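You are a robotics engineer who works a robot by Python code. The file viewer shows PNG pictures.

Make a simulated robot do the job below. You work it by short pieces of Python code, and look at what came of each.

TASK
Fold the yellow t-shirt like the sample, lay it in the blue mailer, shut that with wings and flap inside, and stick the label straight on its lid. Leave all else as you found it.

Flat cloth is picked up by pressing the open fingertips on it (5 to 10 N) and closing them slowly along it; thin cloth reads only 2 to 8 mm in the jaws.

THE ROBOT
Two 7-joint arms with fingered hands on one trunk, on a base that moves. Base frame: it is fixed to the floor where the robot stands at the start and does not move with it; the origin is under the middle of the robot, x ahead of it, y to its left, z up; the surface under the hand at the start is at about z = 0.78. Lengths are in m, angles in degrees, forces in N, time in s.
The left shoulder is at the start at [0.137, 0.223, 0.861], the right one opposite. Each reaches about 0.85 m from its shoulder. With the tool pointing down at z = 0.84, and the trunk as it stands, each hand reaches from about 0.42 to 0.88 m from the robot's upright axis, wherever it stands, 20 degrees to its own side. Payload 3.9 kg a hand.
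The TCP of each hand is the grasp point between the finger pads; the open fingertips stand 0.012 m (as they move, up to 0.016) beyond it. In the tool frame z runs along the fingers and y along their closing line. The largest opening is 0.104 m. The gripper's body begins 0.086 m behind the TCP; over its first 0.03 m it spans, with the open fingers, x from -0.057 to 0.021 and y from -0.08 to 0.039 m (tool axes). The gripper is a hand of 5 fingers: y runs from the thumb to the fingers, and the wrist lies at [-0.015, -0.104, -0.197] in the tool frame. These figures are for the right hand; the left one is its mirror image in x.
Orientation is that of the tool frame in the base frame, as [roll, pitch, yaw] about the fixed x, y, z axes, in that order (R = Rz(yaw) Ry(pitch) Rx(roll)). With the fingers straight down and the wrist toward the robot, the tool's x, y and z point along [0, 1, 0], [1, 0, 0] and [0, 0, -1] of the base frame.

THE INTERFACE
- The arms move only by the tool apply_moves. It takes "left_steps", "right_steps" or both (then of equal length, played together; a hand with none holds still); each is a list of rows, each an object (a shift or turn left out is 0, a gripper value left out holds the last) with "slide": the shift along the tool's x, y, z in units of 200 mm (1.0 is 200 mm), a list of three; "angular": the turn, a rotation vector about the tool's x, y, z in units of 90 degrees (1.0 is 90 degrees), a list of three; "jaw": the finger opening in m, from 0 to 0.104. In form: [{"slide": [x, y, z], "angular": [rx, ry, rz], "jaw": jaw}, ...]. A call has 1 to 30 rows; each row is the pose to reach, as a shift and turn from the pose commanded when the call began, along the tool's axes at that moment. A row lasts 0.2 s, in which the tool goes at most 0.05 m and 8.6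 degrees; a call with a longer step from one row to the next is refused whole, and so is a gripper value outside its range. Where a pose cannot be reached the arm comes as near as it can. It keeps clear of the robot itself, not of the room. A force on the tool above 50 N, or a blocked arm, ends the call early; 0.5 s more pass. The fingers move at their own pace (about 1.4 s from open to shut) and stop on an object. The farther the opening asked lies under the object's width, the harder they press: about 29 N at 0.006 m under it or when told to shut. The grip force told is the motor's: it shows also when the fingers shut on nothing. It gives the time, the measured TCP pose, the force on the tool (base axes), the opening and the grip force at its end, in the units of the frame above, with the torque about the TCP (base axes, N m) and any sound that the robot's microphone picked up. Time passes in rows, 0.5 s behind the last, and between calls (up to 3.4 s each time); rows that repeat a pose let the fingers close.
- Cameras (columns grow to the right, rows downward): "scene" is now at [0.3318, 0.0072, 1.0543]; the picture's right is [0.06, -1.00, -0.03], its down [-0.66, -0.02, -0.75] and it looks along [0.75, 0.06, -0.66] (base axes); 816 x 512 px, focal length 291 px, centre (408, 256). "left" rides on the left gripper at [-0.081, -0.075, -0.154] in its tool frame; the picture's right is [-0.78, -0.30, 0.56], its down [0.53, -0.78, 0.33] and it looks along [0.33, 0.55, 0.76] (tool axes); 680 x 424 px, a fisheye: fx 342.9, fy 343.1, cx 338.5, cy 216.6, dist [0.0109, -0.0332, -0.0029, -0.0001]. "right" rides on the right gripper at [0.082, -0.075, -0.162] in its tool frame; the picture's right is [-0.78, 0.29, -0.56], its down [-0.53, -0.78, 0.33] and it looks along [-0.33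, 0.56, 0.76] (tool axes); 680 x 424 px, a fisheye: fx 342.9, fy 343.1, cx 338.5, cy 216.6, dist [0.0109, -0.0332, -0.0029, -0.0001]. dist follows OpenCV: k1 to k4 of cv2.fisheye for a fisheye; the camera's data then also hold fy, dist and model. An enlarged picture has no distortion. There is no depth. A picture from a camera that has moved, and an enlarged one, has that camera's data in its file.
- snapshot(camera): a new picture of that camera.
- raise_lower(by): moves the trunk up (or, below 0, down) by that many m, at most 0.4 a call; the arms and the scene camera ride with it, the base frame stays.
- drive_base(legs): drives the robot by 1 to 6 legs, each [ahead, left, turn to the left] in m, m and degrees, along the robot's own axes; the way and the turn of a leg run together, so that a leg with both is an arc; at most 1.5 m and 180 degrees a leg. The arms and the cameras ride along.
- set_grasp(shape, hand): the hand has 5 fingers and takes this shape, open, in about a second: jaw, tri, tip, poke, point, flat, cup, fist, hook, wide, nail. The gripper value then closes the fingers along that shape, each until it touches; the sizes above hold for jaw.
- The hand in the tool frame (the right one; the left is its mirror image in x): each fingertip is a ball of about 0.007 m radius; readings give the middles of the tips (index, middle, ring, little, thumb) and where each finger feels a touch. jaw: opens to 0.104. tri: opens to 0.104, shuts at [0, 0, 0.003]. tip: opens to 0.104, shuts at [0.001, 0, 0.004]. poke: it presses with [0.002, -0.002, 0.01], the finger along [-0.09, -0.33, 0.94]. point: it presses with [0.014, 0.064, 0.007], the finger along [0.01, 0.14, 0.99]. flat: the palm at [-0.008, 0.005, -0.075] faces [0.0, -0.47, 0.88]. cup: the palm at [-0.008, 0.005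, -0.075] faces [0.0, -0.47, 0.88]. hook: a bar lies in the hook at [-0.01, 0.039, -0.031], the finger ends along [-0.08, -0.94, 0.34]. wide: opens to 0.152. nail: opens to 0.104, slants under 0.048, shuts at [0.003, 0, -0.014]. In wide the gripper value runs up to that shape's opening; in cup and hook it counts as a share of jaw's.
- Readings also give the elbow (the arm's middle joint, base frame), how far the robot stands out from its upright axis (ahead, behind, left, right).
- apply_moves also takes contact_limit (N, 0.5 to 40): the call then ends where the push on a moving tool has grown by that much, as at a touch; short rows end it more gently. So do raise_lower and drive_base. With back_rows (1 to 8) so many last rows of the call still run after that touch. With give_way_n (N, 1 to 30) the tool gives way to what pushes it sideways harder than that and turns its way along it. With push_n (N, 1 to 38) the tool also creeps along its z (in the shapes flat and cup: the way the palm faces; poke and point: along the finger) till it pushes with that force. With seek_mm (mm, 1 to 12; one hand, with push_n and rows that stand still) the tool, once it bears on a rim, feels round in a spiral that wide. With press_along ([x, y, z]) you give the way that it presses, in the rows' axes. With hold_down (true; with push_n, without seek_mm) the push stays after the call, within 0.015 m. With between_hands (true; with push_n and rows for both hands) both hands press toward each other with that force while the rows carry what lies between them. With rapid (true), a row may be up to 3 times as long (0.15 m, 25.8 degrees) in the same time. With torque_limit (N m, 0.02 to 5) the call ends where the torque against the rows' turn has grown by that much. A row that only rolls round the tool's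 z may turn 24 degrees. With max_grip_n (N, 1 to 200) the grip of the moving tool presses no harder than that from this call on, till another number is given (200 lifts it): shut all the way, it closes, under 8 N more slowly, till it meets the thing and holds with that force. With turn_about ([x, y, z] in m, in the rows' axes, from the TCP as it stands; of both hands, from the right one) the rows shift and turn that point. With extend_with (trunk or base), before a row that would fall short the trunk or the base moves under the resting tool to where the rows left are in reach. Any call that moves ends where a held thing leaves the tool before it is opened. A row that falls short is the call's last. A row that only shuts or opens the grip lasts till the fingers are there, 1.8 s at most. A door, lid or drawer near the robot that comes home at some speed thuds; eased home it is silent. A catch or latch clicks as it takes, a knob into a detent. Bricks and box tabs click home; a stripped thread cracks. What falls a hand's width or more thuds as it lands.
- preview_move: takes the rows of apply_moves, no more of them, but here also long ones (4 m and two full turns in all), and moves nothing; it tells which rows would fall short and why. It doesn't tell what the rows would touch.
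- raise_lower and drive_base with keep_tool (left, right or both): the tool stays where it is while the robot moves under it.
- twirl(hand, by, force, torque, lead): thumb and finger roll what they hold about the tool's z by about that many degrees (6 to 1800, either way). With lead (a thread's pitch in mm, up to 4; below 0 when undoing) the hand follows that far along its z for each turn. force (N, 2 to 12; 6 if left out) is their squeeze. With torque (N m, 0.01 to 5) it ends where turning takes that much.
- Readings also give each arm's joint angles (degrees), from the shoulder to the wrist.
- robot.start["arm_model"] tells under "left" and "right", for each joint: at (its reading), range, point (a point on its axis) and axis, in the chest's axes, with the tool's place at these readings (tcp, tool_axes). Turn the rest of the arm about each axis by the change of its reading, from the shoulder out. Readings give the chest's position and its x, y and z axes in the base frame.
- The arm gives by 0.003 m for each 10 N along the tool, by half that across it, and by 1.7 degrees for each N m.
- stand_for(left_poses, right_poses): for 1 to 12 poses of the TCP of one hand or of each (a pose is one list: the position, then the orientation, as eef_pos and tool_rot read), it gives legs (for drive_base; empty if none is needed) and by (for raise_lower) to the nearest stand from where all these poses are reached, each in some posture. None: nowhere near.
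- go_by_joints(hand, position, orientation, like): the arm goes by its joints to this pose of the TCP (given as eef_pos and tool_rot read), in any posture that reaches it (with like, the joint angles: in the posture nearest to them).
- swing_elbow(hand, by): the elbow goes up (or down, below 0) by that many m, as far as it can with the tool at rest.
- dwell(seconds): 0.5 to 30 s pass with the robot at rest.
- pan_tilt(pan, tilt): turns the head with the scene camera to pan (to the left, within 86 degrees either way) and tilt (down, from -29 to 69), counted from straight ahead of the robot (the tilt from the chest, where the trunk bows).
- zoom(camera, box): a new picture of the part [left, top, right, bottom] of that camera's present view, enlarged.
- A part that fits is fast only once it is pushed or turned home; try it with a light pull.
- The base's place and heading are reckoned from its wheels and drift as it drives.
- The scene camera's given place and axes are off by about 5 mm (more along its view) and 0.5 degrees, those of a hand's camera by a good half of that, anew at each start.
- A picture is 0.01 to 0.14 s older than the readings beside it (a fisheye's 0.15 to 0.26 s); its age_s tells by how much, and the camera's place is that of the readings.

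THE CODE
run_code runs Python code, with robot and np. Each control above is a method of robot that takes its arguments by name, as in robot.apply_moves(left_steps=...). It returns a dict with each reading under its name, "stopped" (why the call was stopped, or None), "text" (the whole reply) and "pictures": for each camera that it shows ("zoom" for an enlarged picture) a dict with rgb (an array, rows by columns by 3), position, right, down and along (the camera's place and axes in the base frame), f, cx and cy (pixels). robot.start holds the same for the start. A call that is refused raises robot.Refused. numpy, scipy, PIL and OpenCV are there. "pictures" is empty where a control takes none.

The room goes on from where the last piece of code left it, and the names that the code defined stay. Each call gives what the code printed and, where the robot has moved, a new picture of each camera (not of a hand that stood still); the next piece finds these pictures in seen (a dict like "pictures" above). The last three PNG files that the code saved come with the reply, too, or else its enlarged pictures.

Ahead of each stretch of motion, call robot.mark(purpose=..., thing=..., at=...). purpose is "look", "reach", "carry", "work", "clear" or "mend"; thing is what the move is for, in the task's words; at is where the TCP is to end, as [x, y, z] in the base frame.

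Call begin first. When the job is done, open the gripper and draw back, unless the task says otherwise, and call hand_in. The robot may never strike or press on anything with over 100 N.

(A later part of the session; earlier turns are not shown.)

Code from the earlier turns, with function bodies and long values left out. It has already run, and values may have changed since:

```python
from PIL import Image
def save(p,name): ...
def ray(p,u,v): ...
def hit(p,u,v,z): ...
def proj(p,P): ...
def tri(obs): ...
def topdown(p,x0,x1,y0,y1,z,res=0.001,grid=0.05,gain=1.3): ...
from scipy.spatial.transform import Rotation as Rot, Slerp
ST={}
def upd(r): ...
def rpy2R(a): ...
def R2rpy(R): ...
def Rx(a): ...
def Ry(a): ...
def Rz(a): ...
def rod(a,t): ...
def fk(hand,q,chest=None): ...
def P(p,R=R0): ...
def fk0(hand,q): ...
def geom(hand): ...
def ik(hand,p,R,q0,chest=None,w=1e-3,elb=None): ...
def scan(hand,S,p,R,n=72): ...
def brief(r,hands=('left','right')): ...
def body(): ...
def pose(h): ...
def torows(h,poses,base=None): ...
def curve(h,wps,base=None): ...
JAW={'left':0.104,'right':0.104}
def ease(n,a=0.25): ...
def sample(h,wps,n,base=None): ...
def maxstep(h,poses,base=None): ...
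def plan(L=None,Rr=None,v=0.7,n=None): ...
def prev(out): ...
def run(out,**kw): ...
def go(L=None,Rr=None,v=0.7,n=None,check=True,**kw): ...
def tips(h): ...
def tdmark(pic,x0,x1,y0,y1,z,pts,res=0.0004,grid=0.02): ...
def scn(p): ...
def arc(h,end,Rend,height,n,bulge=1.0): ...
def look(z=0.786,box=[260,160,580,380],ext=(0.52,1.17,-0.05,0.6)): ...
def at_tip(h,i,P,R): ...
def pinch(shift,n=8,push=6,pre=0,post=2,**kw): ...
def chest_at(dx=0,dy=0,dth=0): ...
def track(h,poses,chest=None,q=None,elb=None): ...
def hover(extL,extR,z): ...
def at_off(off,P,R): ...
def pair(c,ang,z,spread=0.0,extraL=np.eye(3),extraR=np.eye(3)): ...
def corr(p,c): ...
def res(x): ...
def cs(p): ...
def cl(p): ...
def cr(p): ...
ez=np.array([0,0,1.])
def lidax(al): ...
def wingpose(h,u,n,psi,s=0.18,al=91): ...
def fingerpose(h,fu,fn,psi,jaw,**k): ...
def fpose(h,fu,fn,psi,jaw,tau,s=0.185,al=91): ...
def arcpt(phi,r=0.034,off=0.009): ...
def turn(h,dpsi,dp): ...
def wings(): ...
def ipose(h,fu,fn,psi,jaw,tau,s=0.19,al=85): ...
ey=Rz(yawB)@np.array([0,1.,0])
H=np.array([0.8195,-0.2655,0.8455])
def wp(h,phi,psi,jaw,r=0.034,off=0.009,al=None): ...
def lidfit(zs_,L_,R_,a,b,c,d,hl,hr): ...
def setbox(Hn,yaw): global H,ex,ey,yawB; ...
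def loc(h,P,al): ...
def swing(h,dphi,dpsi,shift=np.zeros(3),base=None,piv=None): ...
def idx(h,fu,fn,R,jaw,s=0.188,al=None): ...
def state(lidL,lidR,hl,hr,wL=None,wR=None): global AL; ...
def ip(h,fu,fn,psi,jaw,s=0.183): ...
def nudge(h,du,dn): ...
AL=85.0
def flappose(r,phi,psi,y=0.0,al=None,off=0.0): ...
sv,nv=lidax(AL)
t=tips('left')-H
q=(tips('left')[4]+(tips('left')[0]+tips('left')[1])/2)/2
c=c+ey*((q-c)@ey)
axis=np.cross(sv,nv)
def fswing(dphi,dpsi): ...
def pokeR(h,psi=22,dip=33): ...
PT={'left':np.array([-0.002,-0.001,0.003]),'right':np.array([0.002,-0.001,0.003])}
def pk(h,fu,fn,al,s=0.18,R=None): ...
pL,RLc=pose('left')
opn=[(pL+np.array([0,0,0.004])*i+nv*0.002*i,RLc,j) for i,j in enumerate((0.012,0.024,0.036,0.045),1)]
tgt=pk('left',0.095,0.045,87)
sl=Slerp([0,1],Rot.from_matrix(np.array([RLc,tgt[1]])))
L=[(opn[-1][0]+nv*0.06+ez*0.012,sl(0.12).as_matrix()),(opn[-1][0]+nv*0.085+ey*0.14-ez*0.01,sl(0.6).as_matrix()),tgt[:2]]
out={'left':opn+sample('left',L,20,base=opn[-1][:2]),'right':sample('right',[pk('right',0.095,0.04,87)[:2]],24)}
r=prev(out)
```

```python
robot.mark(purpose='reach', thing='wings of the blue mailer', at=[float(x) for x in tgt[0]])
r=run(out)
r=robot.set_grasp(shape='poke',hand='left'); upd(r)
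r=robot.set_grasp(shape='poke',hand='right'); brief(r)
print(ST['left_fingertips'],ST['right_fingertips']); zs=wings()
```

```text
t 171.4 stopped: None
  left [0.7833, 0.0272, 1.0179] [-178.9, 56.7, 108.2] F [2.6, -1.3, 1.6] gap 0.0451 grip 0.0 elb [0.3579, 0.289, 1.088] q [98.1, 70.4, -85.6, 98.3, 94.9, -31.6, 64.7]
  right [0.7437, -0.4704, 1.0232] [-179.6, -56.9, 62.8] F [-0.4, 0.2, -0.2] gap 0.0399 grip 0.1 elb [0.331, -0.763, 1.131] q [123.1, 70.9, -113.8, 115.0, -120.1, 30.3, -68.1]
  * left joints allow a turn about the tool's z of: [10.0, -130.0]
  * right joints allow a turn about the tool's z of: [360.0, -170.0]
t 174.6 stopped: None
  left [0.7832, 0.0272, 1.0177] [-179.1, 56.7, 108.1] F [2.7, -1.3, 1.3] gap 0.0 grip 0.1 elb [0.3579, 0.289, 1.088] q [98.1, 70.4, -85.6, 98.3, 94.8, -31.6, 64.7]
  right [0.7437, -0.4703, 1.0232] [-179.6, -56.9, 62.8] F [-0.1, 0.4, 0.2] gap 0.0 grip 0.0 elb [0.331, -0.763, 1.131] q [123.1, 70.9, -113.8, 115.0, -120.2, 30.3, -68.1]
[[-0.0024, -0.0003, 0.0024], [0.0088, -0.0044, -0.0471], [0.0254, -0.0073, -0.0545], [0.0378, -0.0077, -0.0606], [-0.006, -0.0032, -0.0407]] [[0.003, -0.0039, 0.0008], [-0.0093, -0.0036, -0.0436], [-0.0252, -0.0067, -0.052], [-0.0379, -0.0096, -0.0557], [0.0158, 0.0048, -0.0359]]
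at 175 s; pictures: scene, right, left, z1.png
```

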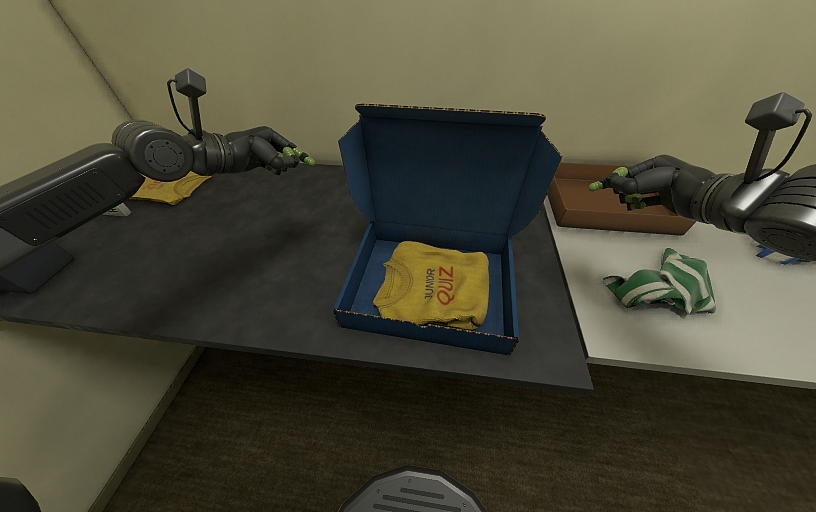

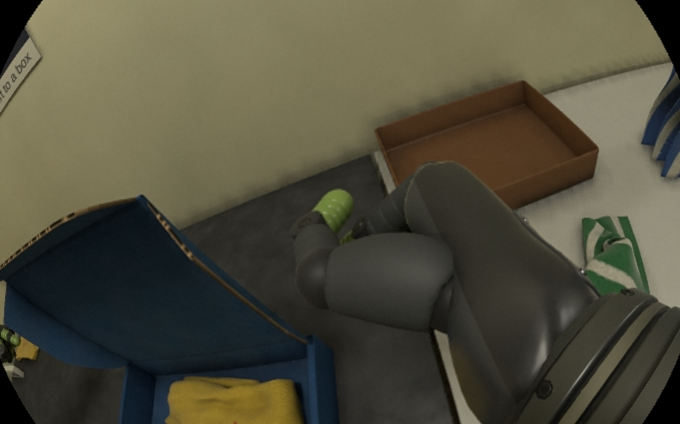

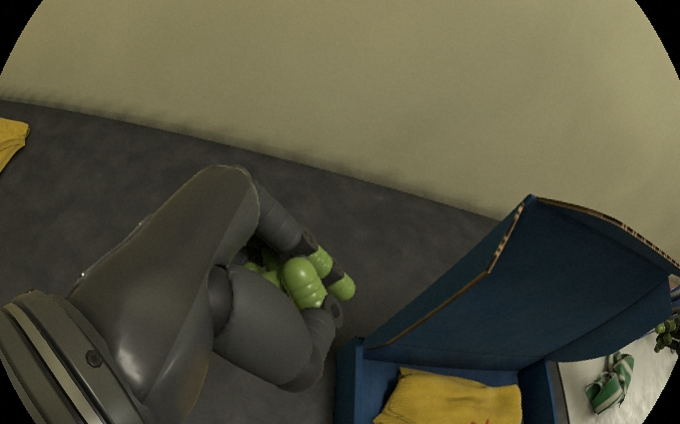

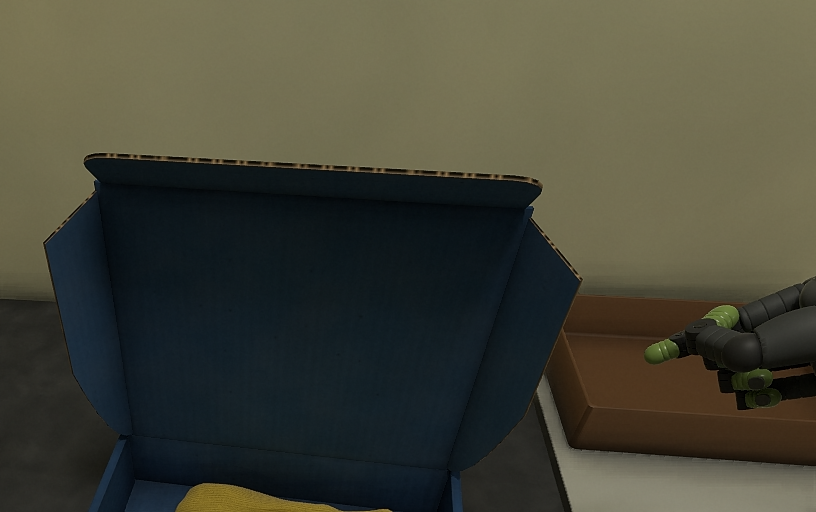

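```python
zs_=cs(zs); L_=cl(seen['left']); R_=cr(seen['right'])
a1=tri([(zs_,95,182),(L_,530,196)]); a2=tri([(zs_,533,207),(R_,141,195)]); w1=tri([(zs_,44,243),(L_,489,272)]); w2=tri([(zs_,582,281),(R_,194,260)])
hl=tri([(zs_,132,436),(L_,362,343)]); hr=tri([(zs_,449,472),(R_,308,341)])
print(a1,a2,w1,w2,hl,hr,sep='\n')
state(a1[0],a2[0],hit(zs_,132,436,0.8455),hit(zs_,449,472,0.8455),w1[0],w2[0])
s_=cs(seen['scene']); print(hit(s_,336,309,0.8455),hit(s_,516,339,0.8455))
print(loc('left',hl[0],AL),loc('right',hr[0],AL))
# wing outline from the left camera, on the wing's plane
sv,nv=lidax(AL); l=loc('left',w1[0],AL); ph=np.arctan2(l[1],l[0]); wv=np.cos(ph)*ey+np.sin(ph)*nv; mv=np.cross(sv,wv); c0=H+ey*0.151
for u,v in((44,243),(74,375),(100,415),(118,434)):
    o,d=ray(zs_,u,v); P_=o+d*((c0-o)@mv)/(d@mv); print('s,d',(P_-c0)@sv,(P_-c0)@wv)
```

```text
(array([ 0.8197, -0.0718,  1.0943]), [0.0011687588411889778, 0.001168758841188807])
(array([ 0.7983, -0.3751,  1.095 ]), [0.0007378781402799445, 0.0007378781402797289])
(array([ 0.7766, -0.041 ,  1.068 ]), [0.0013257664510531062, 0.0013257664510530286])
(array([ 0.7553, -0.4068,  1.0663]), [0.00031198124124439444, 0.0003119812412444339])
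(array([ 0.8266, -0.0702,  0.8429]), [0.0018891043144038569, 0.0018891043144037727])
(array([ 0.8029, -0.378 ,  0.8455]), [0.0015876161866430758, 0.001587616186643108])
H [ 0.8154 -0.2247  0.8455] yaw -4.026404214616992 -3.9259177678141026 AL 88.50477146557091 lat 0.0007379541993903306 len 0.24923703060998373 0.3041005077738335
left wing [0.0295 0.0457 0.2238] 57.16301924613316
right wing [0.0348 0.0416 0.222 ] 50.065827965971636
[ 0.5785 -0.0491  0.8455] [ 0.5549 -0.366   0.8455]
[ 0.0039 -0.0003 -0.0026] [0.0029 0.0018 0.0001]
s,d 0.22270513285681942 0.05511920946083322
s,d 0.10503487546553276 0.05342847558317585
s,d 0.04949435698380307 0.03511414939114766
s,d 0.015367142145494592 0.01881033582756392
at 175 s; pictures: none, as the robot has not moved
```

```python
PT={'left':np.array(ST['left_fingertips'][0]),'right':np.array(ST['right_fingertips'][0])}
FU={'left':[(0.045,0.019),(0.031,0.020),(0.0244,0.022),(0.019,0.026),(0.014,0.029),(0.009,0.030),(0.005,0.029),(0.0035,0.028)],
    'right':[(0.05,0.020),(0.037,0.021),(0.029,0.024),(0.022,0.030),(0.016,0.034),(0.010,0.035),(0.005,0.034),(0.002,0.033)]}
out={}
for h in('left','right'):
    p,R=pose(h); first=pk(h,*FU[h][0],AL)
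    seq=[(p+(first[0]-p)*k,first[1],None) for k in(0.25,0.65)]+[pk(h,fu,fn,AL) for fu,fn in FU[h]]
    for k in ease(9): seq.append(pk(h,*FU[h][-1],AL+(62-AL)*k,R=pokeR(h,22,33+5*k)))
    out[h]=seq
print([maxstep(h,out[h]) for h in out]); r=prev(out)
if 'every row is in reach' in r['text']:
    robot.mark(purpose='work', thing='lid of the blue mailer (wings in, lid down)', at=[float(x) for x in out['left'][-1][0]])
    r=run(out)
    for h in('left','right'): print(h,loc(h,tips(h),62)[0])
    zs=robot.zoom(camera='scene', box=[290,120,640,370])['pictures']['zoom']; save(zs,'z1.png')
```

```text
[np.float64(0.44885024538287777), np.float64(0.44726926910103665)]
preview: every row is in reach
left fingertips at the last pose, as now bent (base frame): [[0.718, -0.063, 0.991], [0.7, -0.02, 1.013], [0.692, -0.006, 1.005], [0.687, 0.005, 0.999], [0.705, -0.033, 1.021]]
right fingertips at the last pose, as now bent (base frame): [[0.692, -0.369, 0.988], [0.672, -0.409, 1.007], [0.663, -0.421, 0.999], [0.656, -0.43, 0.991], [0.689, -0.392, 1.021]]
t 179.0 stopped: None
  left [0.7167, -0.0593, 0.991] [-179.8, 52.0, 108.3] F [2.7, -1.1, 1.6] gap 0.0 grip 0.0 elb [0.36, 0.287, 1.086] q [97.5, 69.9, -86.9, 120.4, 59.0, -39.1, 103.3]
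  right [0.6944, -0.3733, 0.9866] [179.5, -52.4, 64.4] F [0.2, 0.4, 0.1] gap 0.0 grip 0.1 elb [0.381, -0.739, 1.136] q [116.9, 61.5, -110.3, 129.2, -142.1, 46.8, -42.6]
  * left joints allow a turn about the tool's z of: [30.0, -150.0]
  * right joints allow a turn about the tool's z of: [360.0, -170.0]
left [0.0026 0.0283 0.1799]
right [0.0014 0.0293 0.1763]
at 179 s; pictures: scene, right, left, z1.png
```

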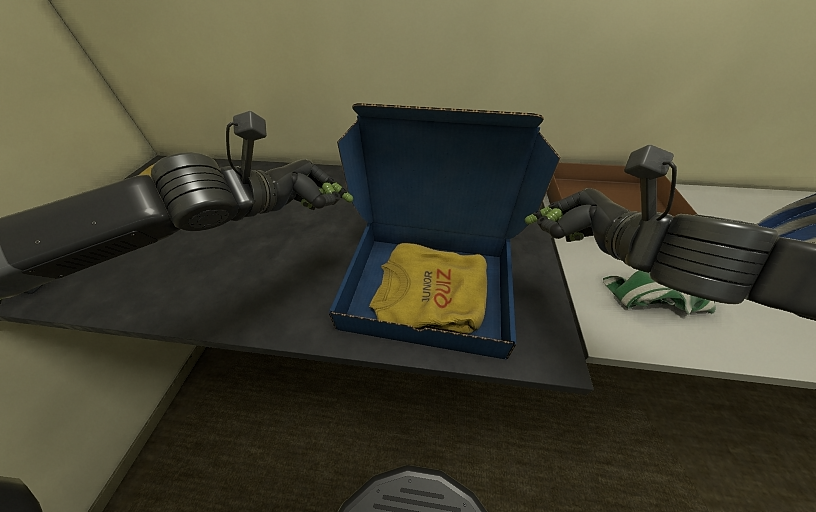

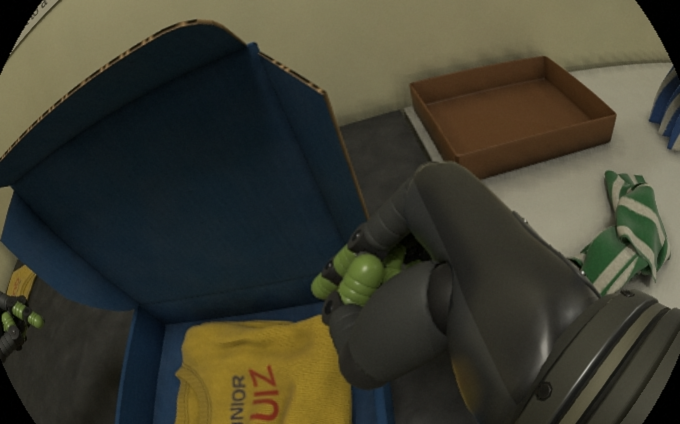

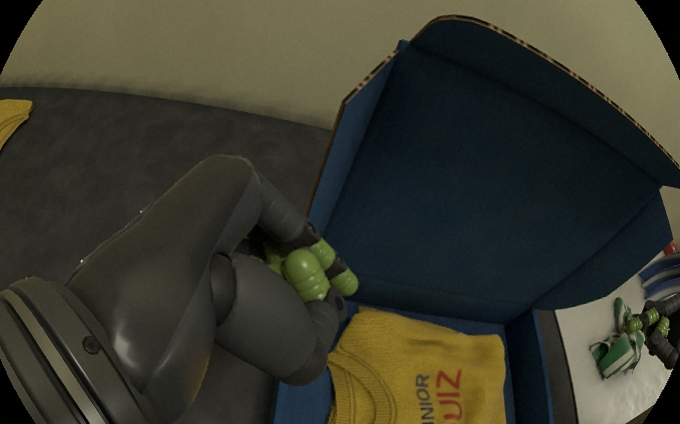

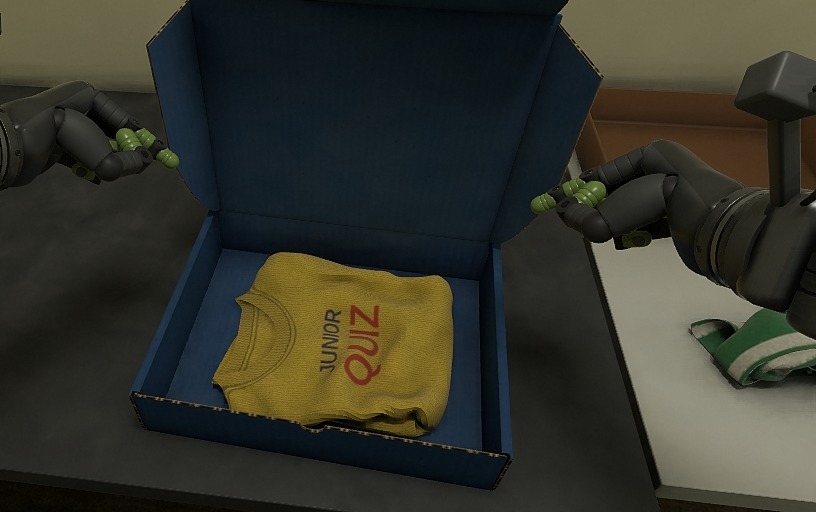

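```python
zs_=cs(zs); L_=cl(seen['left']); R_=cr(seen['right']); s_=cs(seen['scene'])
a1=tri([(s_,358,119),(L_,402,41),(R_,11,187)]); a2=tri([(s_,540,128),(R_,254,44)]); w1=tri([(zs_,148,45),(L_,344,102)]); w2=tri([(zs_,603,77),(R_,326,94)])
print(a1,a2,w1,w2,sep='\n')
state(a1[0],a2[0],hit(zs_,220,212,0.8455),hit(zs_,492,243,0.8455),w1[0],w2[0])
print(hit(zs_,135,392,0.8455),hit(zs_,508,457,0.8455))
def strad(h,tu,tn,al,psi=-28,jaw=0.037,tau=0,s=0.175):
    """thumb tip centre at (tu,tn)"""
    p,R=wingpose(h,tu,tn,psi,s,al); R=R@Ry((1 if h=='left' else -1)*tau)
    return p-R@np.array([0,-jaw/2-0.0075,0.003]),R,jaw
for dx in(0.0,0.1):
  ch=chest_at(dx,0,0)
  for tau in(0,25):
    print('dx',dx,'tau',tau)
    for h in('left','right'):
        track(h,[strad(h,0.07,0.03,88,tau=tau)[:2]]+[strad(h,0.004,0.033,al,tau=tau)[:2] for al in(88,55,20)],ch)
```

```text
(array([ 0.8139, -0.0689,  1.0937]), [0.0036771647461480827, 0.0030470604881539364, 0.0006641067040286428])
(array([ 0.7916, -0.3711,  1.0943]), [0.00012822929798346187, 0.00012822929798361158])
(array([ 0.7737, -0.0409,  1.0678]), [0.0009684584841243174, 0.0009684584841242011])
(array([ 0.751 , -0.4024,  1.0671]), [0.00011290750744627201, 0.00011290750744590216])
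H [ 0.8083 -0.2218  0.8455] yaw -4.2227616163260615 -3.8714217448669497 AL 88.69663021612133 lat 0.001343887133812373 len 0.24860840962159148 0.3029940836566477
left wing [0.027  0.0422 0.2233] 57.39992718256625
right wing [0.0332 0.0393 0.2225] 49.85503808127576
[ 0.5728 -0.0427  0.8455] [ 0.547  -0.3617  0.8455]
dx 0.0 tau 0
left [ 0.812 -0.01   1.02 ] err 0.009 2.7 [  87.   24.  -41.    7.  134. -100.   -6.] elb [0.53 0.1  1.04] wr [0.81 0.21 1.01]
left [ 0.804 -0.076  1.02 ] err 0.000 0.0 [ 80.  24. -40.  25. 136. -91.   0.] elb [0.52 0.1  1.01] wr [0.82 0.15 1.01]
left [ 0.711 -0.069  0.984] err 0.000 0.0 [ 55.  36. -27.  66. 138. -80. -22.] elb [0.44 0.17 0.92] wr [0.74 0.15 0.97]
left [ 0.652 -0.065  0.897] err 0.000 0.0 [ 38.  35. -16.  75. 136. -85. -61.] elb [0.38 0.17 0.86] wr [0.68 0.16 0.89]
right [ 0.782 -0.432  1.02 ] err 0.000 0.0 [ 100.   41. -116.   50. -156.  -73.  -20.] elb [ 0.48 -0.66  1.09] wr [ 0.77 -0.65  1.01]
right [ 0.783 -0.366  1.02 ] err 0.000 0.0 [ 101.   38. -115.   58. -155.  -63.  -22.] elb [ 0.48 -0.65  1.09] wr [ 0.77 -0.59  1.01]
right [ 0.691 -0.359  0.984] err 0.000 0.0 [  94.   53. -105.   84. -159.  -53.  -62.] elb [ 0.43 -0.71  1.07] wr [ 0.68 -0.58  0.97]
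right [ 0.631 -0.355  0.897] err 0.000 0.0 [  78.   57.  -98.   91. -162.  -56. -106.] elb [ 0.4  -0.73  1.02] wr [ 0.63 -0.58  0.89]
dx 0.0 tau 25
left [ 0.811 -0.01   1.021] err 0.001 0.3 [ 94.  23. -41.   9. 113. -99. -17.] elb [0.53 0.1  1.08] wr [0.82 0.2  1.09]
left [ 0.804 -0.076  1.021] err 0.000 0.0 [ 83.  28. -39.  39. 116. -87.  -1.] elb [0.52 0.12 1.03] wr [0.81 0.14 1.09]
left [ 0.711 -0.069  0.985] err 0.000 0.0 [ 50.  42. -20.  86. 117. -67. -17.] elb [0.41 0.2  0.92] wr [0.68 0.15 1.04]
left [ 0.65  -0.065  0.898] err 0.000 0.0 [ 21.  33.   1.  98. 119. -67. -61.] elb [0.31 0.17 0.82] wr [0.6  0.15 0.92]
right [ 0.782 -0.432  1.021] err 0.000 0.0 [ 117.   40. -134.   57. -164.  -64.  -26.] elb [ 0.46 -0.66  1.16] wr [ 0.76 -0.64  1.09]
right [ 0.783 -0.366  1.021] err 0.000 0.0 [ 118.   36. -132.   64. -162.  -54.  -25.] elb [ 0.48 -0.64  1.17] wr [ 0.76 -0.58  1.09]
right [ 0.69  -0.359  0.985] err 0.000 0.0 [ 112.   60. -118.  102. -164.  -27.  -68.] elb [ 0.39 -0.73  1.12] wr [ 0.63 -0.57  1.04]
right [ 0.63  -0.355  0.898] err 0.000 0.0 [  74.   68.  -95.  112. -144.  -29. -140.] elb [ 0.34 -0.76  1.03] wr [ 0.55 -0.56  0.92]
dx 0.1 tau 0
left [ 0.812 -0.01   1.02 ] err 0.000 0.0 [ 102.   53. -116.   63.   18.   78.  160.] elb [0.54 0.23 1.09] wr [0.83 0.21 1.01]
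left [ 0.804 -0.076  1.02 ] err 0.000 0.0 [ 103.   51. -115.   74.   19.   66.  157.] elb [0.54 0.23 1.1 ] wr [0.82 0.15 1.01]
left [ 0.711 -0.069  0.984] err 0.000 0.0 [  96.   66. -109.   94.   16.   61.  119.] elb [0.48 0.28 1.08] wr [0.74 0.15 0.97]
left [ 0.652 -0.065  0.897] err 0.000 0.0 [  82.   70. -106.   99.   14.   67.   73.] elb [0.45 0.29 1.04] wr [0.68 0.16 0.89]
right [ 0.782 -0.432  1.02 ] err 0.000 0.0 [ 107.   60. -120.   84. -159.  -59.  -26.] elb [ 0.49 -0.73  1.11] wr [ 0.77 -0.65  1.01]
right [ 0.783 -0.366  1.02 ] err 0.000 0.0 [ 106.   55. -117.   89. -156.  -49.  -29.] elb [ 0.51 -0.72  1.11] wr [ 0.77 -0.59  1.01]
right [ 0.691 -0.359  0.984] err 0.000 0.0 [  96.   67. -109.  108. -157.  -44.  -69.] elb [ 0.46 -0.76  1.07] wr [ 0.68 -0.58  0.97]
right [ 0.631 -0.355  0.897] err 0.000 0.0 [  79.   70. -105.  112. -159.  -50. -117.] elb [ 0.44 -0.76  1.04] wr [ 0.63 -0.58  0.89]
dx 0.1 tau 25
left [ 0.811 -0.01   1.021] err 0.000 0.0 [ 71.  50. -42.  70. 130. -81.   6.] elb [0.53 0.23 1.  ] wr [0.82 0.2  1.09]
left [ 0.804 -0.076  1.021] err 0.000 0.0 [ 70.  48. -44.  79. 127. -72.  12.] elb [0.54 0.22 0.99] wr [0.81 0.14 1.09]
left [ 0.711 -0.069  0.985] err 0.000 0.0 [ 35.  61. -19. 110. 130. -52. -17.] elb [0.42 0.27 0.95] wr [0.68 0.15 1.04]
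left [ 0.65  -0.065  0.898] err 0.000 0.0 [ -1.  41.   8. 118. 128. -59. -64.] elb [0.31 0.21 0.84] wr [0.6  0.15 0.92]
right [ 0.782 -0.432  1.021] err 0.000 0.0 [ 135.   54. -146.   89. -164.  -51.  -31.] elb [ 0.48 -0.72  1.2 ] wr [ 0.76 -0.64  1.09]
right [ 0.783 -0.366  1.021] err 0.000 0.0 [ 133.   49. -142.   94. -160.  -41.  -31.] elb [ 0.51 -0.7   1.2 ] wr [ 0.76 -0.58  1.09]
right [ 0.69  -0.359  0.985] err 0.000 0.0 [ 123.   73. -129.  123. -164.  -18.  -72.] elb [ 0.42 -0.77  1.12] wr [ 0.63 -0.57  1.04]
right [ 0.63  -0.355  0.898] err 0.000 0.0 [  90.   79. -122.  130. -128.  -31. -164.] elb [ 0.39 -0.78  1.06] wr [ 0.55 -0.56  0.92]
at 179 s; pictures: none, as the robot has not moved
```

```python
def longprev(h,poses):
    rows=torows(h,[(p,R,None) for p,R,*_ in poses]); r=robot.preview_move(**{h+'_steps':rows}); return r['text'].split('\n')[0]
JW={'left':0.029,'right':0.034}
for psi,tau in((-22,20),(-22,30),(-22,10),(-18,35)):
    for h in('left','right'):
        p,R=pose(h); sg=1 if h=='left' else -1
        seq=[(p+ey*sg*0.075,R),strad(h,0.07,0.04,AL,psi,0.045,tau),strad(h,0.03,0.024,AL,psi,JW[h],tau)]+[strad(h,0.003,0.034,al,psi,JW[h],tau) for al in(AL,75,60,45,32,20)]
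        print(psi,tau,h,longprev(h,seq)[:200])
```

```text
-22 20 left every row is in reach
-22 20 right right hand would fall short: row 7, 8, 9 (row 7: joint 7 at its end (1 is at the shoulder); short by 0.048 m and 16.0 degrees; another posture of the arm reaches the last pose; with extend_with the ro
-22 30 left every row is in reach
-22 30 right right hand would fall short: row 7, 8, 9 (row 7: joint 7 at its end (1 is at the shoulder); short by 0.032 m and 11.0 degrees; another posture of the arm reaches the last pose; with extend_with the ro
-22 10 left every row is in reach
-22 10 right right hand would fall short: row 6, 7, 8, 9 (row 6: joint 7 at its end (1 is at the shoulder); short by 0.011 m and 4.0 degrees; another posture of the arm reaches the last pose; with extend_with the 
-18 35 left every row is in reach
-18 35 right right hand would fall short: row 8 (row 8: joint 7 at its end (1 is at the shoulder); short by 0.034 m and 12.0 degrees; another posture of the arm reaches the last pose; with extend_with the robot lo
at 179 s; pictures: scene
```

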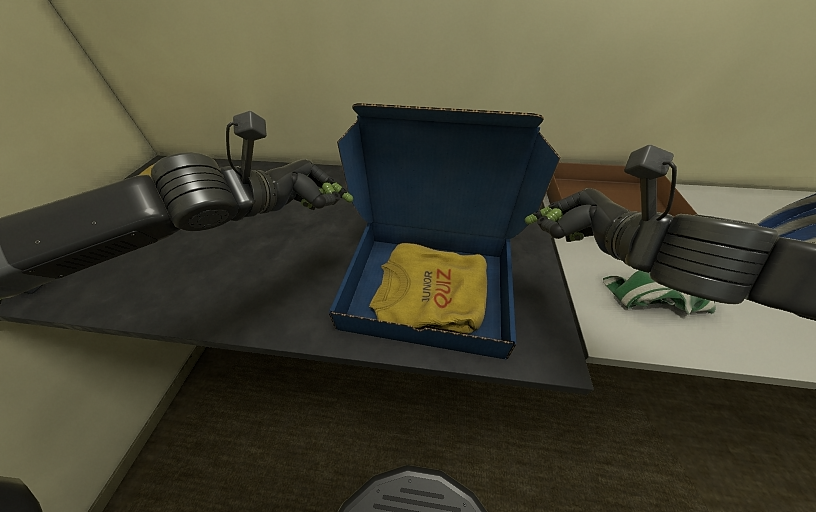

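```python
PSI=-22; TAU=12
preR=strad('right',0.075,0.05,AL,PSI,0.045,TAU)
q0=np.array(ST['right_joint angles'])
p,R=pose('right'); outR=p-ey*0.07
qa,_,_,_=ik('right',outR,R,q0)
qb=track('right',[preR[:2]],q=[118,42,-130,62,-152,-60,-28])
for k in np.linspace(0,1,7):
    for q1,tag in((q0,'direct'),):
        pp,RRk,pts=fk('right',q1+(qb-q1)*k); tipsk=np.array([[0.006,0.0,0.004],[0.006,0.06,0.003],[-0.043,0.057,-0.019]])@RRk.T+pp
        print(tag,round(k,2),np.round(loc('right',tipsk,AL),3).tolist())
track('right',[strad('right',0.003,0.034,al,PSI,0.034,TAU)[:2] for al in(AL,70,50,35,20)],q=qb)
```

```text
right [ 0.768 -0.437  1.021] err 0.000 0.0 [ 116.   46. -134.   66. -153.  -59.  -27.] elb [ 0.44 -0.69  1.15] wr [ 0.73 -0.66  1.05]
direct 0.0 [[0.002, 0.1, 0.148], [0.025, 0.045, 0.148], [0.068, 0.066, 0.123]]
direct 0.17 [[-0.01, 0.063, 0.154], [0.007, 0.006, 0.152], [0.048, 0.022, 0.121]]
direct 0.33 [[-0.012, 0.034, 0.16], [-0.001, -0.025, 0.158], [0.037, -0.013, 0.122]]
direct 0.5 [[-0.005, 0.015, 0.166], [-0.001, -0.045, 0.164], [0.035, -0.039, 0.124]]
direct 0.67 [[0.01, 0.007, 0.171], [0.007, -0.053, 0.17], [0.041, -0.052, 0.128]]
direct 0.83 [[0.033, 0.01, 0.176], [0.021, -0.049, 0.176], [0.053, -0.053, 0.133]]
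direct 1.0 [[0.062, 0.023, 0.181], [0.04, -0.033, 0.181], [0.071, -0.042, 0.138]]
right [ 0.784 -0.368  1.021] err 0.000 0.0 [ 114.   40. -131.   68. -150.  -51.  -28.] elb [ 0.47 -0.66  1.15] wr [ 0.74 -0.59  1.05]
right [ 0.728 -0.364  1.007] err 0.000 0.0 [ 111.   52. -122.   87. -151.  -40.  -54.] elb [ 0.43 -0.71  1.13] wr [ 0.68 -0.58  1.02]
right [ 0.677 -0.36   0.973] err 0.000 0.0 [ 100.   61. -112.   99. -148.  -37.  -84.] elb [ 0.39 -0.74  1.08] wr [ 0.63 -0.58  0.98]
right [ 0.649 -0.358  0.938] err 0.000 0.0 [  89.   63. -107.  103. -145.  -40. -108.] elb [ 0.38 -0.74  1.05] wr [ 0.6  -0.58  0.93]
right [ 0.63  -0.357  0.896] err 0.000 0.0 [  79.   62. -104.  101. -145.  -47. -129.] elb [ 0.37 -0.74  1.03] wr [ 0.58 -0.58  0.88]
at 179 s; pictures: none, as the robot has not moved
```

```python
preR=strad('right',0.095,0.05,AL,PSI,0.045,TAU); preL=strad('left',0.085,0.06,AL,PSI,0.045,TAU)
pR,RRc=pose('right'); pL,RLc=pose('left')
midR=(pR-ey*0.125+ez*0.02,Slerp([0,1],Rot.from_matrix(np.array([RRc,preR[1]])))(0.15).as_matrix())
qa=track('right',[midR]); qb=track('right',[preR[:2]],q=[116,46,-134,66,-153,-59,-27])
for k in np.linspace(0,1,7):
    pp,RRk,pts=fk('right',qa+(qb-qa)*k); print(round(k,2),np.round(loc('right',pp,AL),3))
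robot.mark(purpose='mend', thing='lid and wings of the blue mailer', at=[float(x) for x in preL[0]])
r=go(L=[(pL+ey*0.085+ez*0.012,Slerp([0,1],Rot.from_matrix(np.array([RLc,preL[1]])))(0.4).as_matrix()),preL[:2]],Rr=[midR],v=0.85)
if r is not None:
    r=robot.go_by_joints(hand='right',position=[float(x) for x in preR[0]],orientation=[float(x) for x in R2rpy(preR[1])],like=[float(x) for x in qb]); brief(r,('right',))
    upd(robot.set_grasp(shape='jaw',hand='left')); r=robot.set_grasp(shape='jaw',hand='right'); brief(r); JAW.update(left=0.104,right=0.104)
    for h in('left','right'): print(h,loc(h,tips(h),AL))
```

```text
right [ 0.686 -0.498  1.007] err 0.000 0.0 [ 118.   83. -108.  119.  -98.   29.  -99.] elb [ 0.27 -0.78  1.1 ] wr [ 0.53 -0.63  1.11]
right [ 0.767 -0.457  1.021] err 0.000 0.0 [ 116.   47. -134.   64. -154.  -62.  -27.] elb [ 0.44 -0.69  1.14] wr [ 0.73 -0.68  1.05]
0.0 [0.133 0.099 0.163]
0.17 [0.14  0.038 0.185]
0.33 [ 0.138 -0.002  0.204]
0.5 [ 0.127 -0.02   0.214]
0.67 [ 0.11  -0.02   0.212]
0.83 [ 0.094 -0.004  0.198]
1.0 [0.086 0.021 0.176]
t 181.4 stopped: None
  left [0.7893, 0.0068, 1.0203] [174.5, 77.4, 58.2] F [4.6, 0.7, 0.2] gap 0.0 grip 0.1 elb [0.481, 0.185, 1.026] q [81.8, 40.5, -55.8, 39.7, 144.1, -84.5, -2.0]
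  right [0.6851, -0.4986, 1.0078] [-178.2, -55.9, 68.9] F [-0.2, 0.4, -0.1] gap 0.0 grip 0.1 elb [0.269, -0.782, 1.104] q [125.9, 83.2, -115.9, 119.4, -97.5, 28.6, -98.3]
  * left joints allow a turn about the tool's z of: [20.0, -70.0]
  * right joints allow a turn about the tool's z of: [320.0, -10.0]
t 184.1 stopped: None
  right [0.7663, -0.4572, 1.0207] [174.0, -77.5, 114.1] F [-0.4, 0.5, 0.3] gap 0.0 grip 0.0 elb [0.438, -0.695, 1.144] q [115.7, 48.2, -133.0, 65.5, -155.1, -61.5, -26.7]
t 186.1 stopped: None
  left [0.79, 0.0072, 1.0202] [174.5, 77.3, 58.4] F [4.9, 0.7, 0.1] gap 0.1025 grip 0.1 elb [0.48, 0.187, 1.026] q [81.7, 40.8, -55.8, 40.2, 144.2, -84.2, -1.8]
  right [0.7668, -0.4572, 1.0205] [173.5, -77.5, 114.5] F [0.1, 0.4, 0.4] gap 0.0955 grip 0.0 elb [0.438, -0.695, 1.144] q [115.6, 48.2, -132.9, 65.4, -155.0, -61.6, -26.8]
left [[ 0.0505 -0.0212  0.1804]
 [ 0.0522 -0.0233  0.1642]
 [ 0.059  -0.0262  0.1491]
 [ 0.0794 -0.0296  0.1381]
 [ 0.097   0.0854  0.1751]]
right [[ 0.062  -0.0272  0.1801]
 [ 0.0646 -0.0265  0.1644]
 [ 0.0707 -0.0286  0.1482]
 [ 0.0899 -0.0341  0.1373]
 [ 0.1054  0.0745  0.1751]]
at 186 s; pictures: scene, right, left
```

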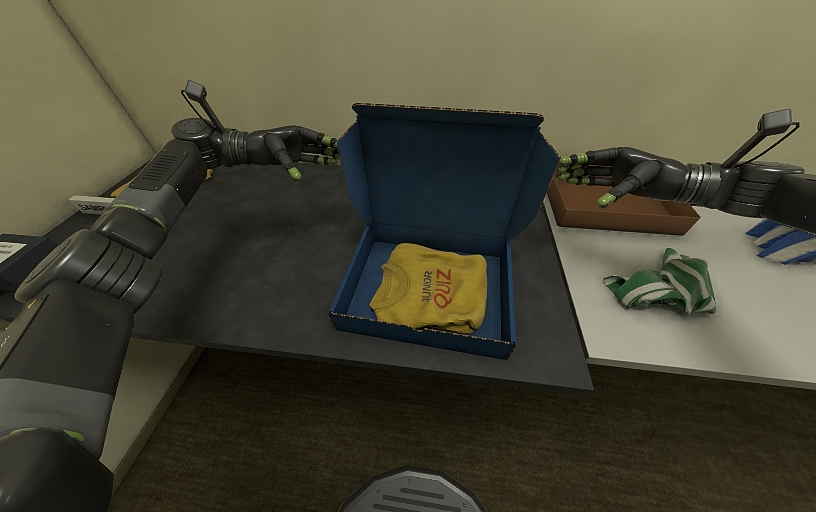

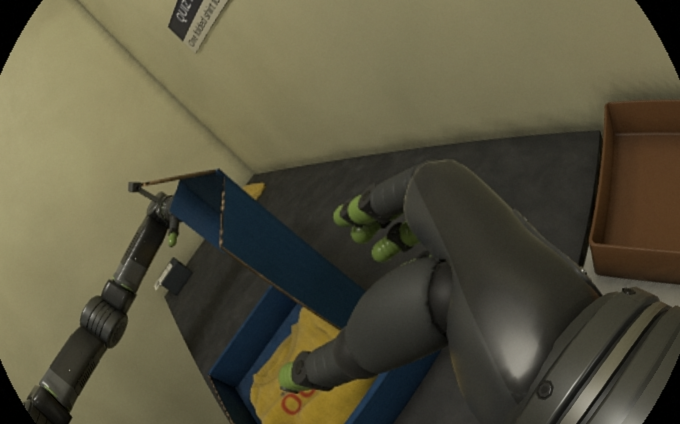

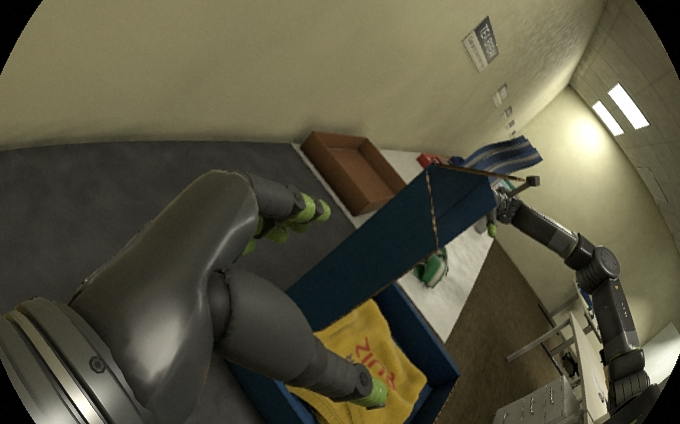

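```python
FU={'left':[(0.075,0.048,0.085),(0.062,0.033,0.062),(0.05,0.023,0.042),(0.04,0.019,0.029),(0.031,0.019,0.029),(0.0244,0.021,0.029),(0.019,0.025,0.029),(0.014,0.028,0.029),(0.009,0.030,0.029),(0.005,0.031,0.029),(0.002,0.031,0.029)],
    'right':[(0.085,0.048,0.085),(0.07,0.033,0.062),(0.056,0.024,0.044),(0.045,0.020,0.033),(0.036,0.021,0.033),(0.029,0.024,0.033),(0.022,0.029,0.033),(0.015,0.033,0.033),(0.009,0.035,0.033),(0.004,0.035,0.033),(0.000,0.035,0.033)]}
out={h:[strad(h,tu,tn,AL,PSI,j,TAU) for tu,tn,j in [FU[h][0]]+FU[h]] for h in FU}
for h in out: out[h][0]=(out[h][0][0],out[h][0][1],0.095)
print([maxstep(h,out[h]) for h in out]); r=prev(out)
if 'every row is in reach' in r['text']:
    robot.mark(purpose='work', thing='wings of the blue mailer (press inward)', at=[float(x) for x in out['left'][-1][0]])
    r=run(out)
    for h in('left','right'): print(h,loc(h,tips(h),AL))
    zs=wings()
```

```text
[np.float64(0.6888438372607861), np.float64(0.5388610271215325)]
preview: every row is in reach
left fingertips at the last pose, as now bent (base frame): [[0.854, -0.102, 1.028], [0.857, -0.101, 1.011], [0.861, -0.094, 0.996], [0.865, -0.075, 0.985], [0.751, -0.05, 1.019]]
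right fingertips at the last pose, as now bent (base frame): [[0.834, -0.343, 1.026], [0.836, -0.346, 1.01], [0.836, -0.352, 0.995], [0.842, -0.373, 0.983], [0.727, -0.381, 1.019]]
t 189.9 stopped: None
  left [0.8053, -0.0694, 1.0211] [174.9, 77.5, 58.5] F [5.9, 10.8, 1.2] gap 0.0295 grip 0.0 elb [0.495, 0.163, 1.015] q [80.3, 35.7, -54.4, 46.5, 140.4, -75.2, 2.5]
  right [0.7832, -0.3704, 1.0212] [176.2, -77.7, 111.7] F [-1.2, -9.6, 1.2] gap 0.0353 grip 0.0 elb [0.465, -0.666, 1.148] q [114.5, 41.3, -129.5, 70.1, -151.9, -50.3, -27.4]
  * left_touch: [-, -, -, -, [-0.0023, -0.0287, 0.0115]]
  * right_touch: [-, -, -, -, [0.0023, -0.0346, 0.0113]]
  * left joints allow a turn about the tool's z of: [30.0, -70.0]
  * right joints allow a turn about the tool's z of: [40.0, -70.0]
left [[-0.0116 -0.0077  0.1811]
 [-0.0097 -0.0095  0.1644]
 [-0.0025 -0.0125  0.1497]
 [ 0.0101 -0.0207  0.1367]
 [ 0.0074  0.0361  0.1744]]
right [[-0.0148 -0.0093  0.1805]
 [-0.0106 -0.011   0.1642]
 [-0.0042 -0.0131  0.1493]
 [ 0.0079 -0.0209  0.1362]
 [ 0.0078  0.0407  0.1747]]
at 190 s; pictures: scene, right, left, z1.png
```

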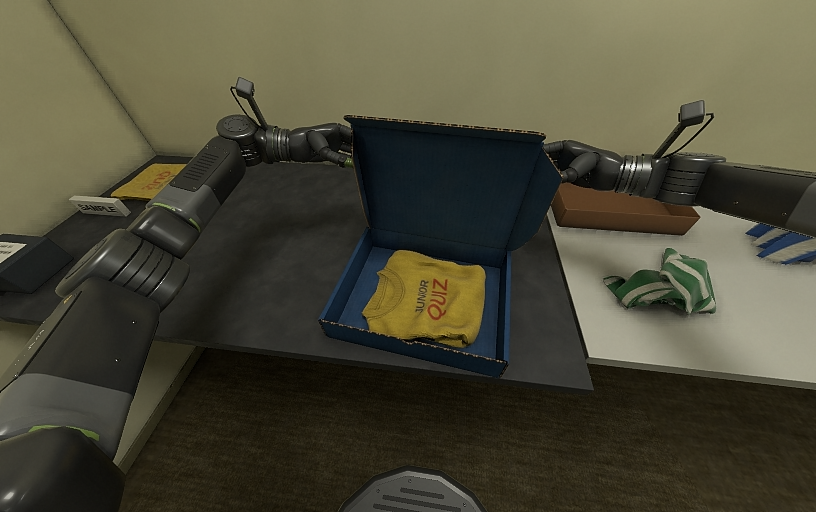

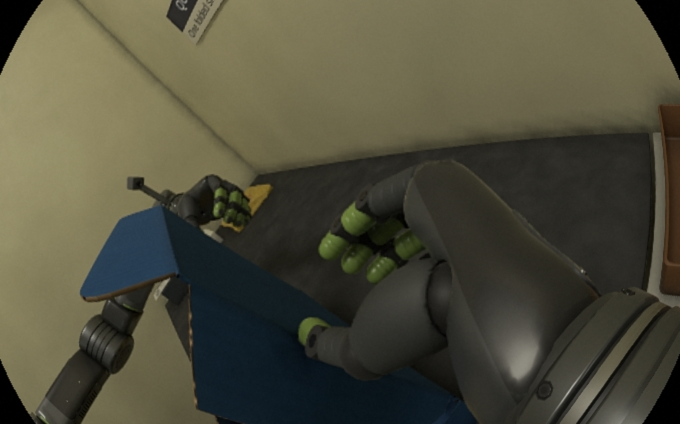

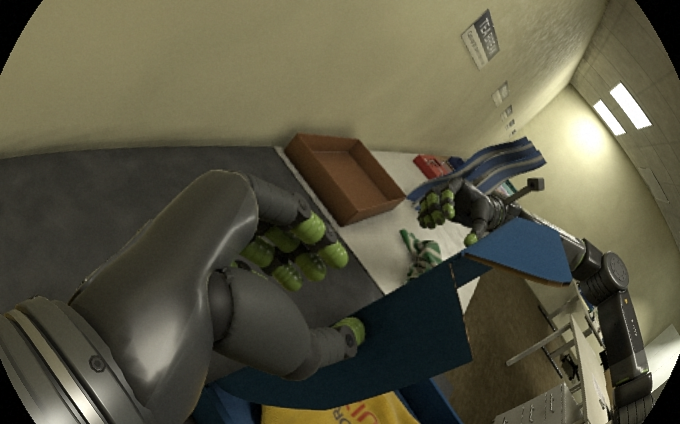

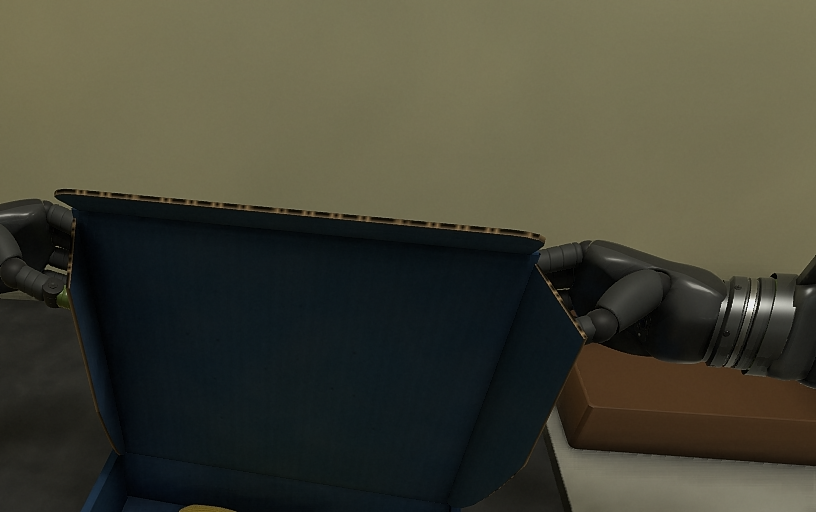

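```python
S=robot.snapshot(camera='scene')['pictures']['scene']; Lc=robot.snapshot(camera='left')['pictures']['left']; Rc=robot.snapshot(camera='right')['pictures']['right']
Image.fromarray(np.asarray(S['rgb'])).resize((1632,1024),Image.LANCZOS).save('a.png'); save(Lc,'b.png'); save(Rc,'c.png')
```

```text
at 191 s; pictures: a.png, b.png, c.png
```

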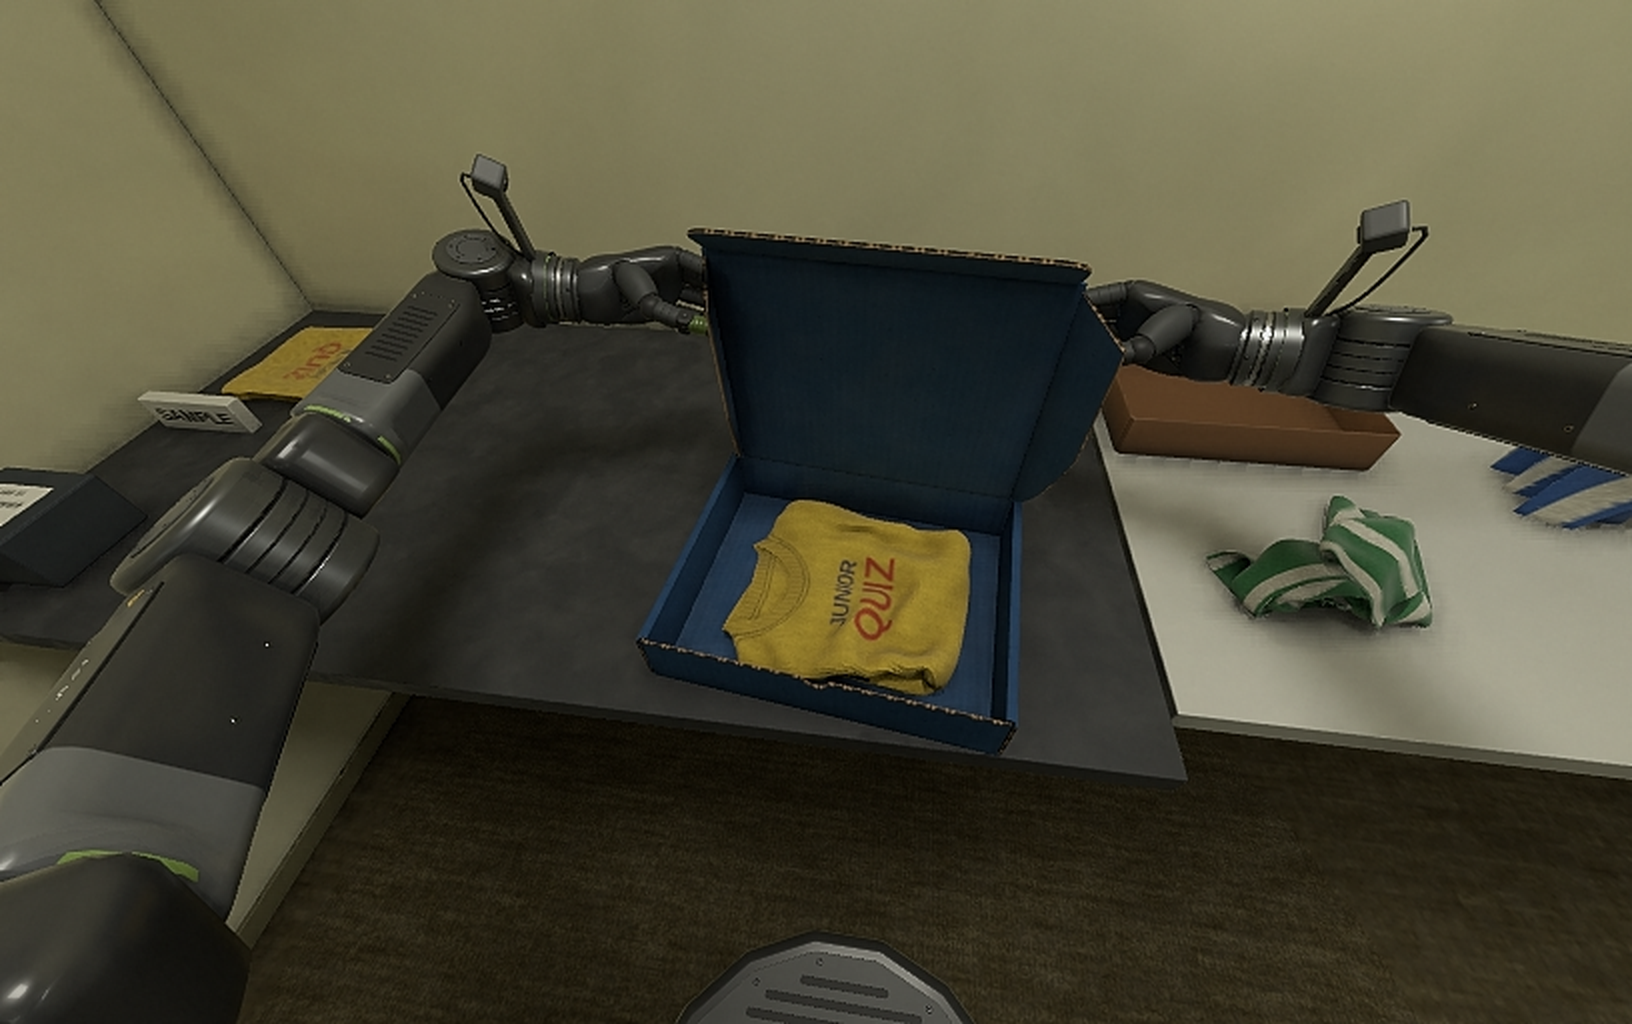

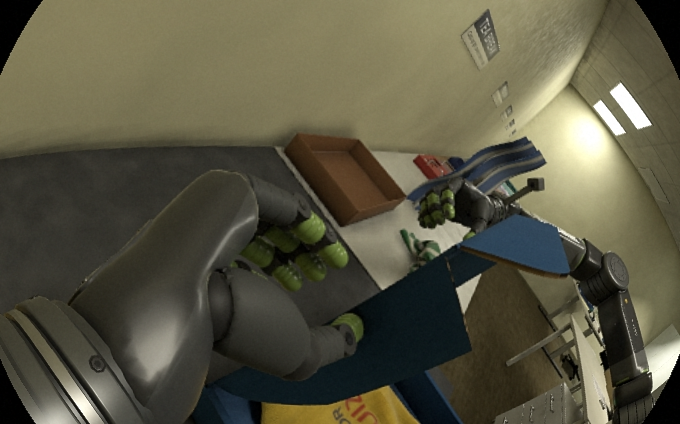

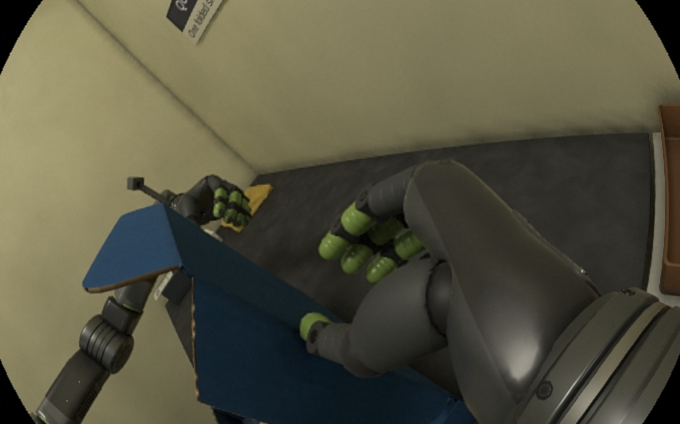

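```python
r=robot.zoom(camera='scene', box=[300,210,620,410]); zb=r['pictures']['zoom']; save(zb,'z2.png')
zs=wings()
print(np.asarray(zb['rgb']).shape)
Image.fromarray(topdown(cs(zb),0.45,0.90,-0.55,0.05,0.8455,res=0.0007)).save('z3.png')
body()
print(pose('left'),pose('right'),JAW)
print(tips('left'),tips('right'))
```

```text
(512, 816, 3)
{'robot x, y, heading': [0.1769, -0.2328, -0.8], 'chest position': [0.1856, -0.2345, 1.0884], 'chest axes': [[0.9918, -0.0129, -0.1273], [0.013, 0.9999, 0.0002], [0.1273, -0.0019, 0.9919]], 'trunk travel left (down, up)': [-0.205, 0.186], 'stands out': [0.7, 0.41, 0.48, 0.5], 'head pan, tilt': [7.9, 39.9]}
(array([ 0.8053, -0.0694,  1.0211]), array([[ 0.1131,  0.8946, -0.4323],
       [ 0.1845, -0.4464, -0.8756],
       [-0.9763,  0.0192, -0.2156]])) (array([ 0.7832, -0.3704,  1.0212]), array([[-0.0788,  0.951 , -0.2989],
       [ 0.1979,  0.3088,  0.9303],
       [ 0.977 ,  0.0141, -0.2126]])) {'left': 0.029, 'right': 0.033}
[[ 0.8217 -0.083   1.0267]
 [ 0.824  -0.0812  1.0101]
 [ 0.8279 -0.0743  0.9954]
 [ 0.8372 -0.0623  0.9826]
 [ 0.7795 -0.0609  1.019 ]] [[ 0.8038 -0.358   1.0262]
 [ 0.8057 -0.3623  1.0099]
 [ 0.8076 -0.3689  0.995 ]
 [ 0.8148 -0.3815  0.9821]
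 [ 0.7526 -0.377   1.0193]]
at 191 s; pictures: z2.png, z1.png, z3.png
```

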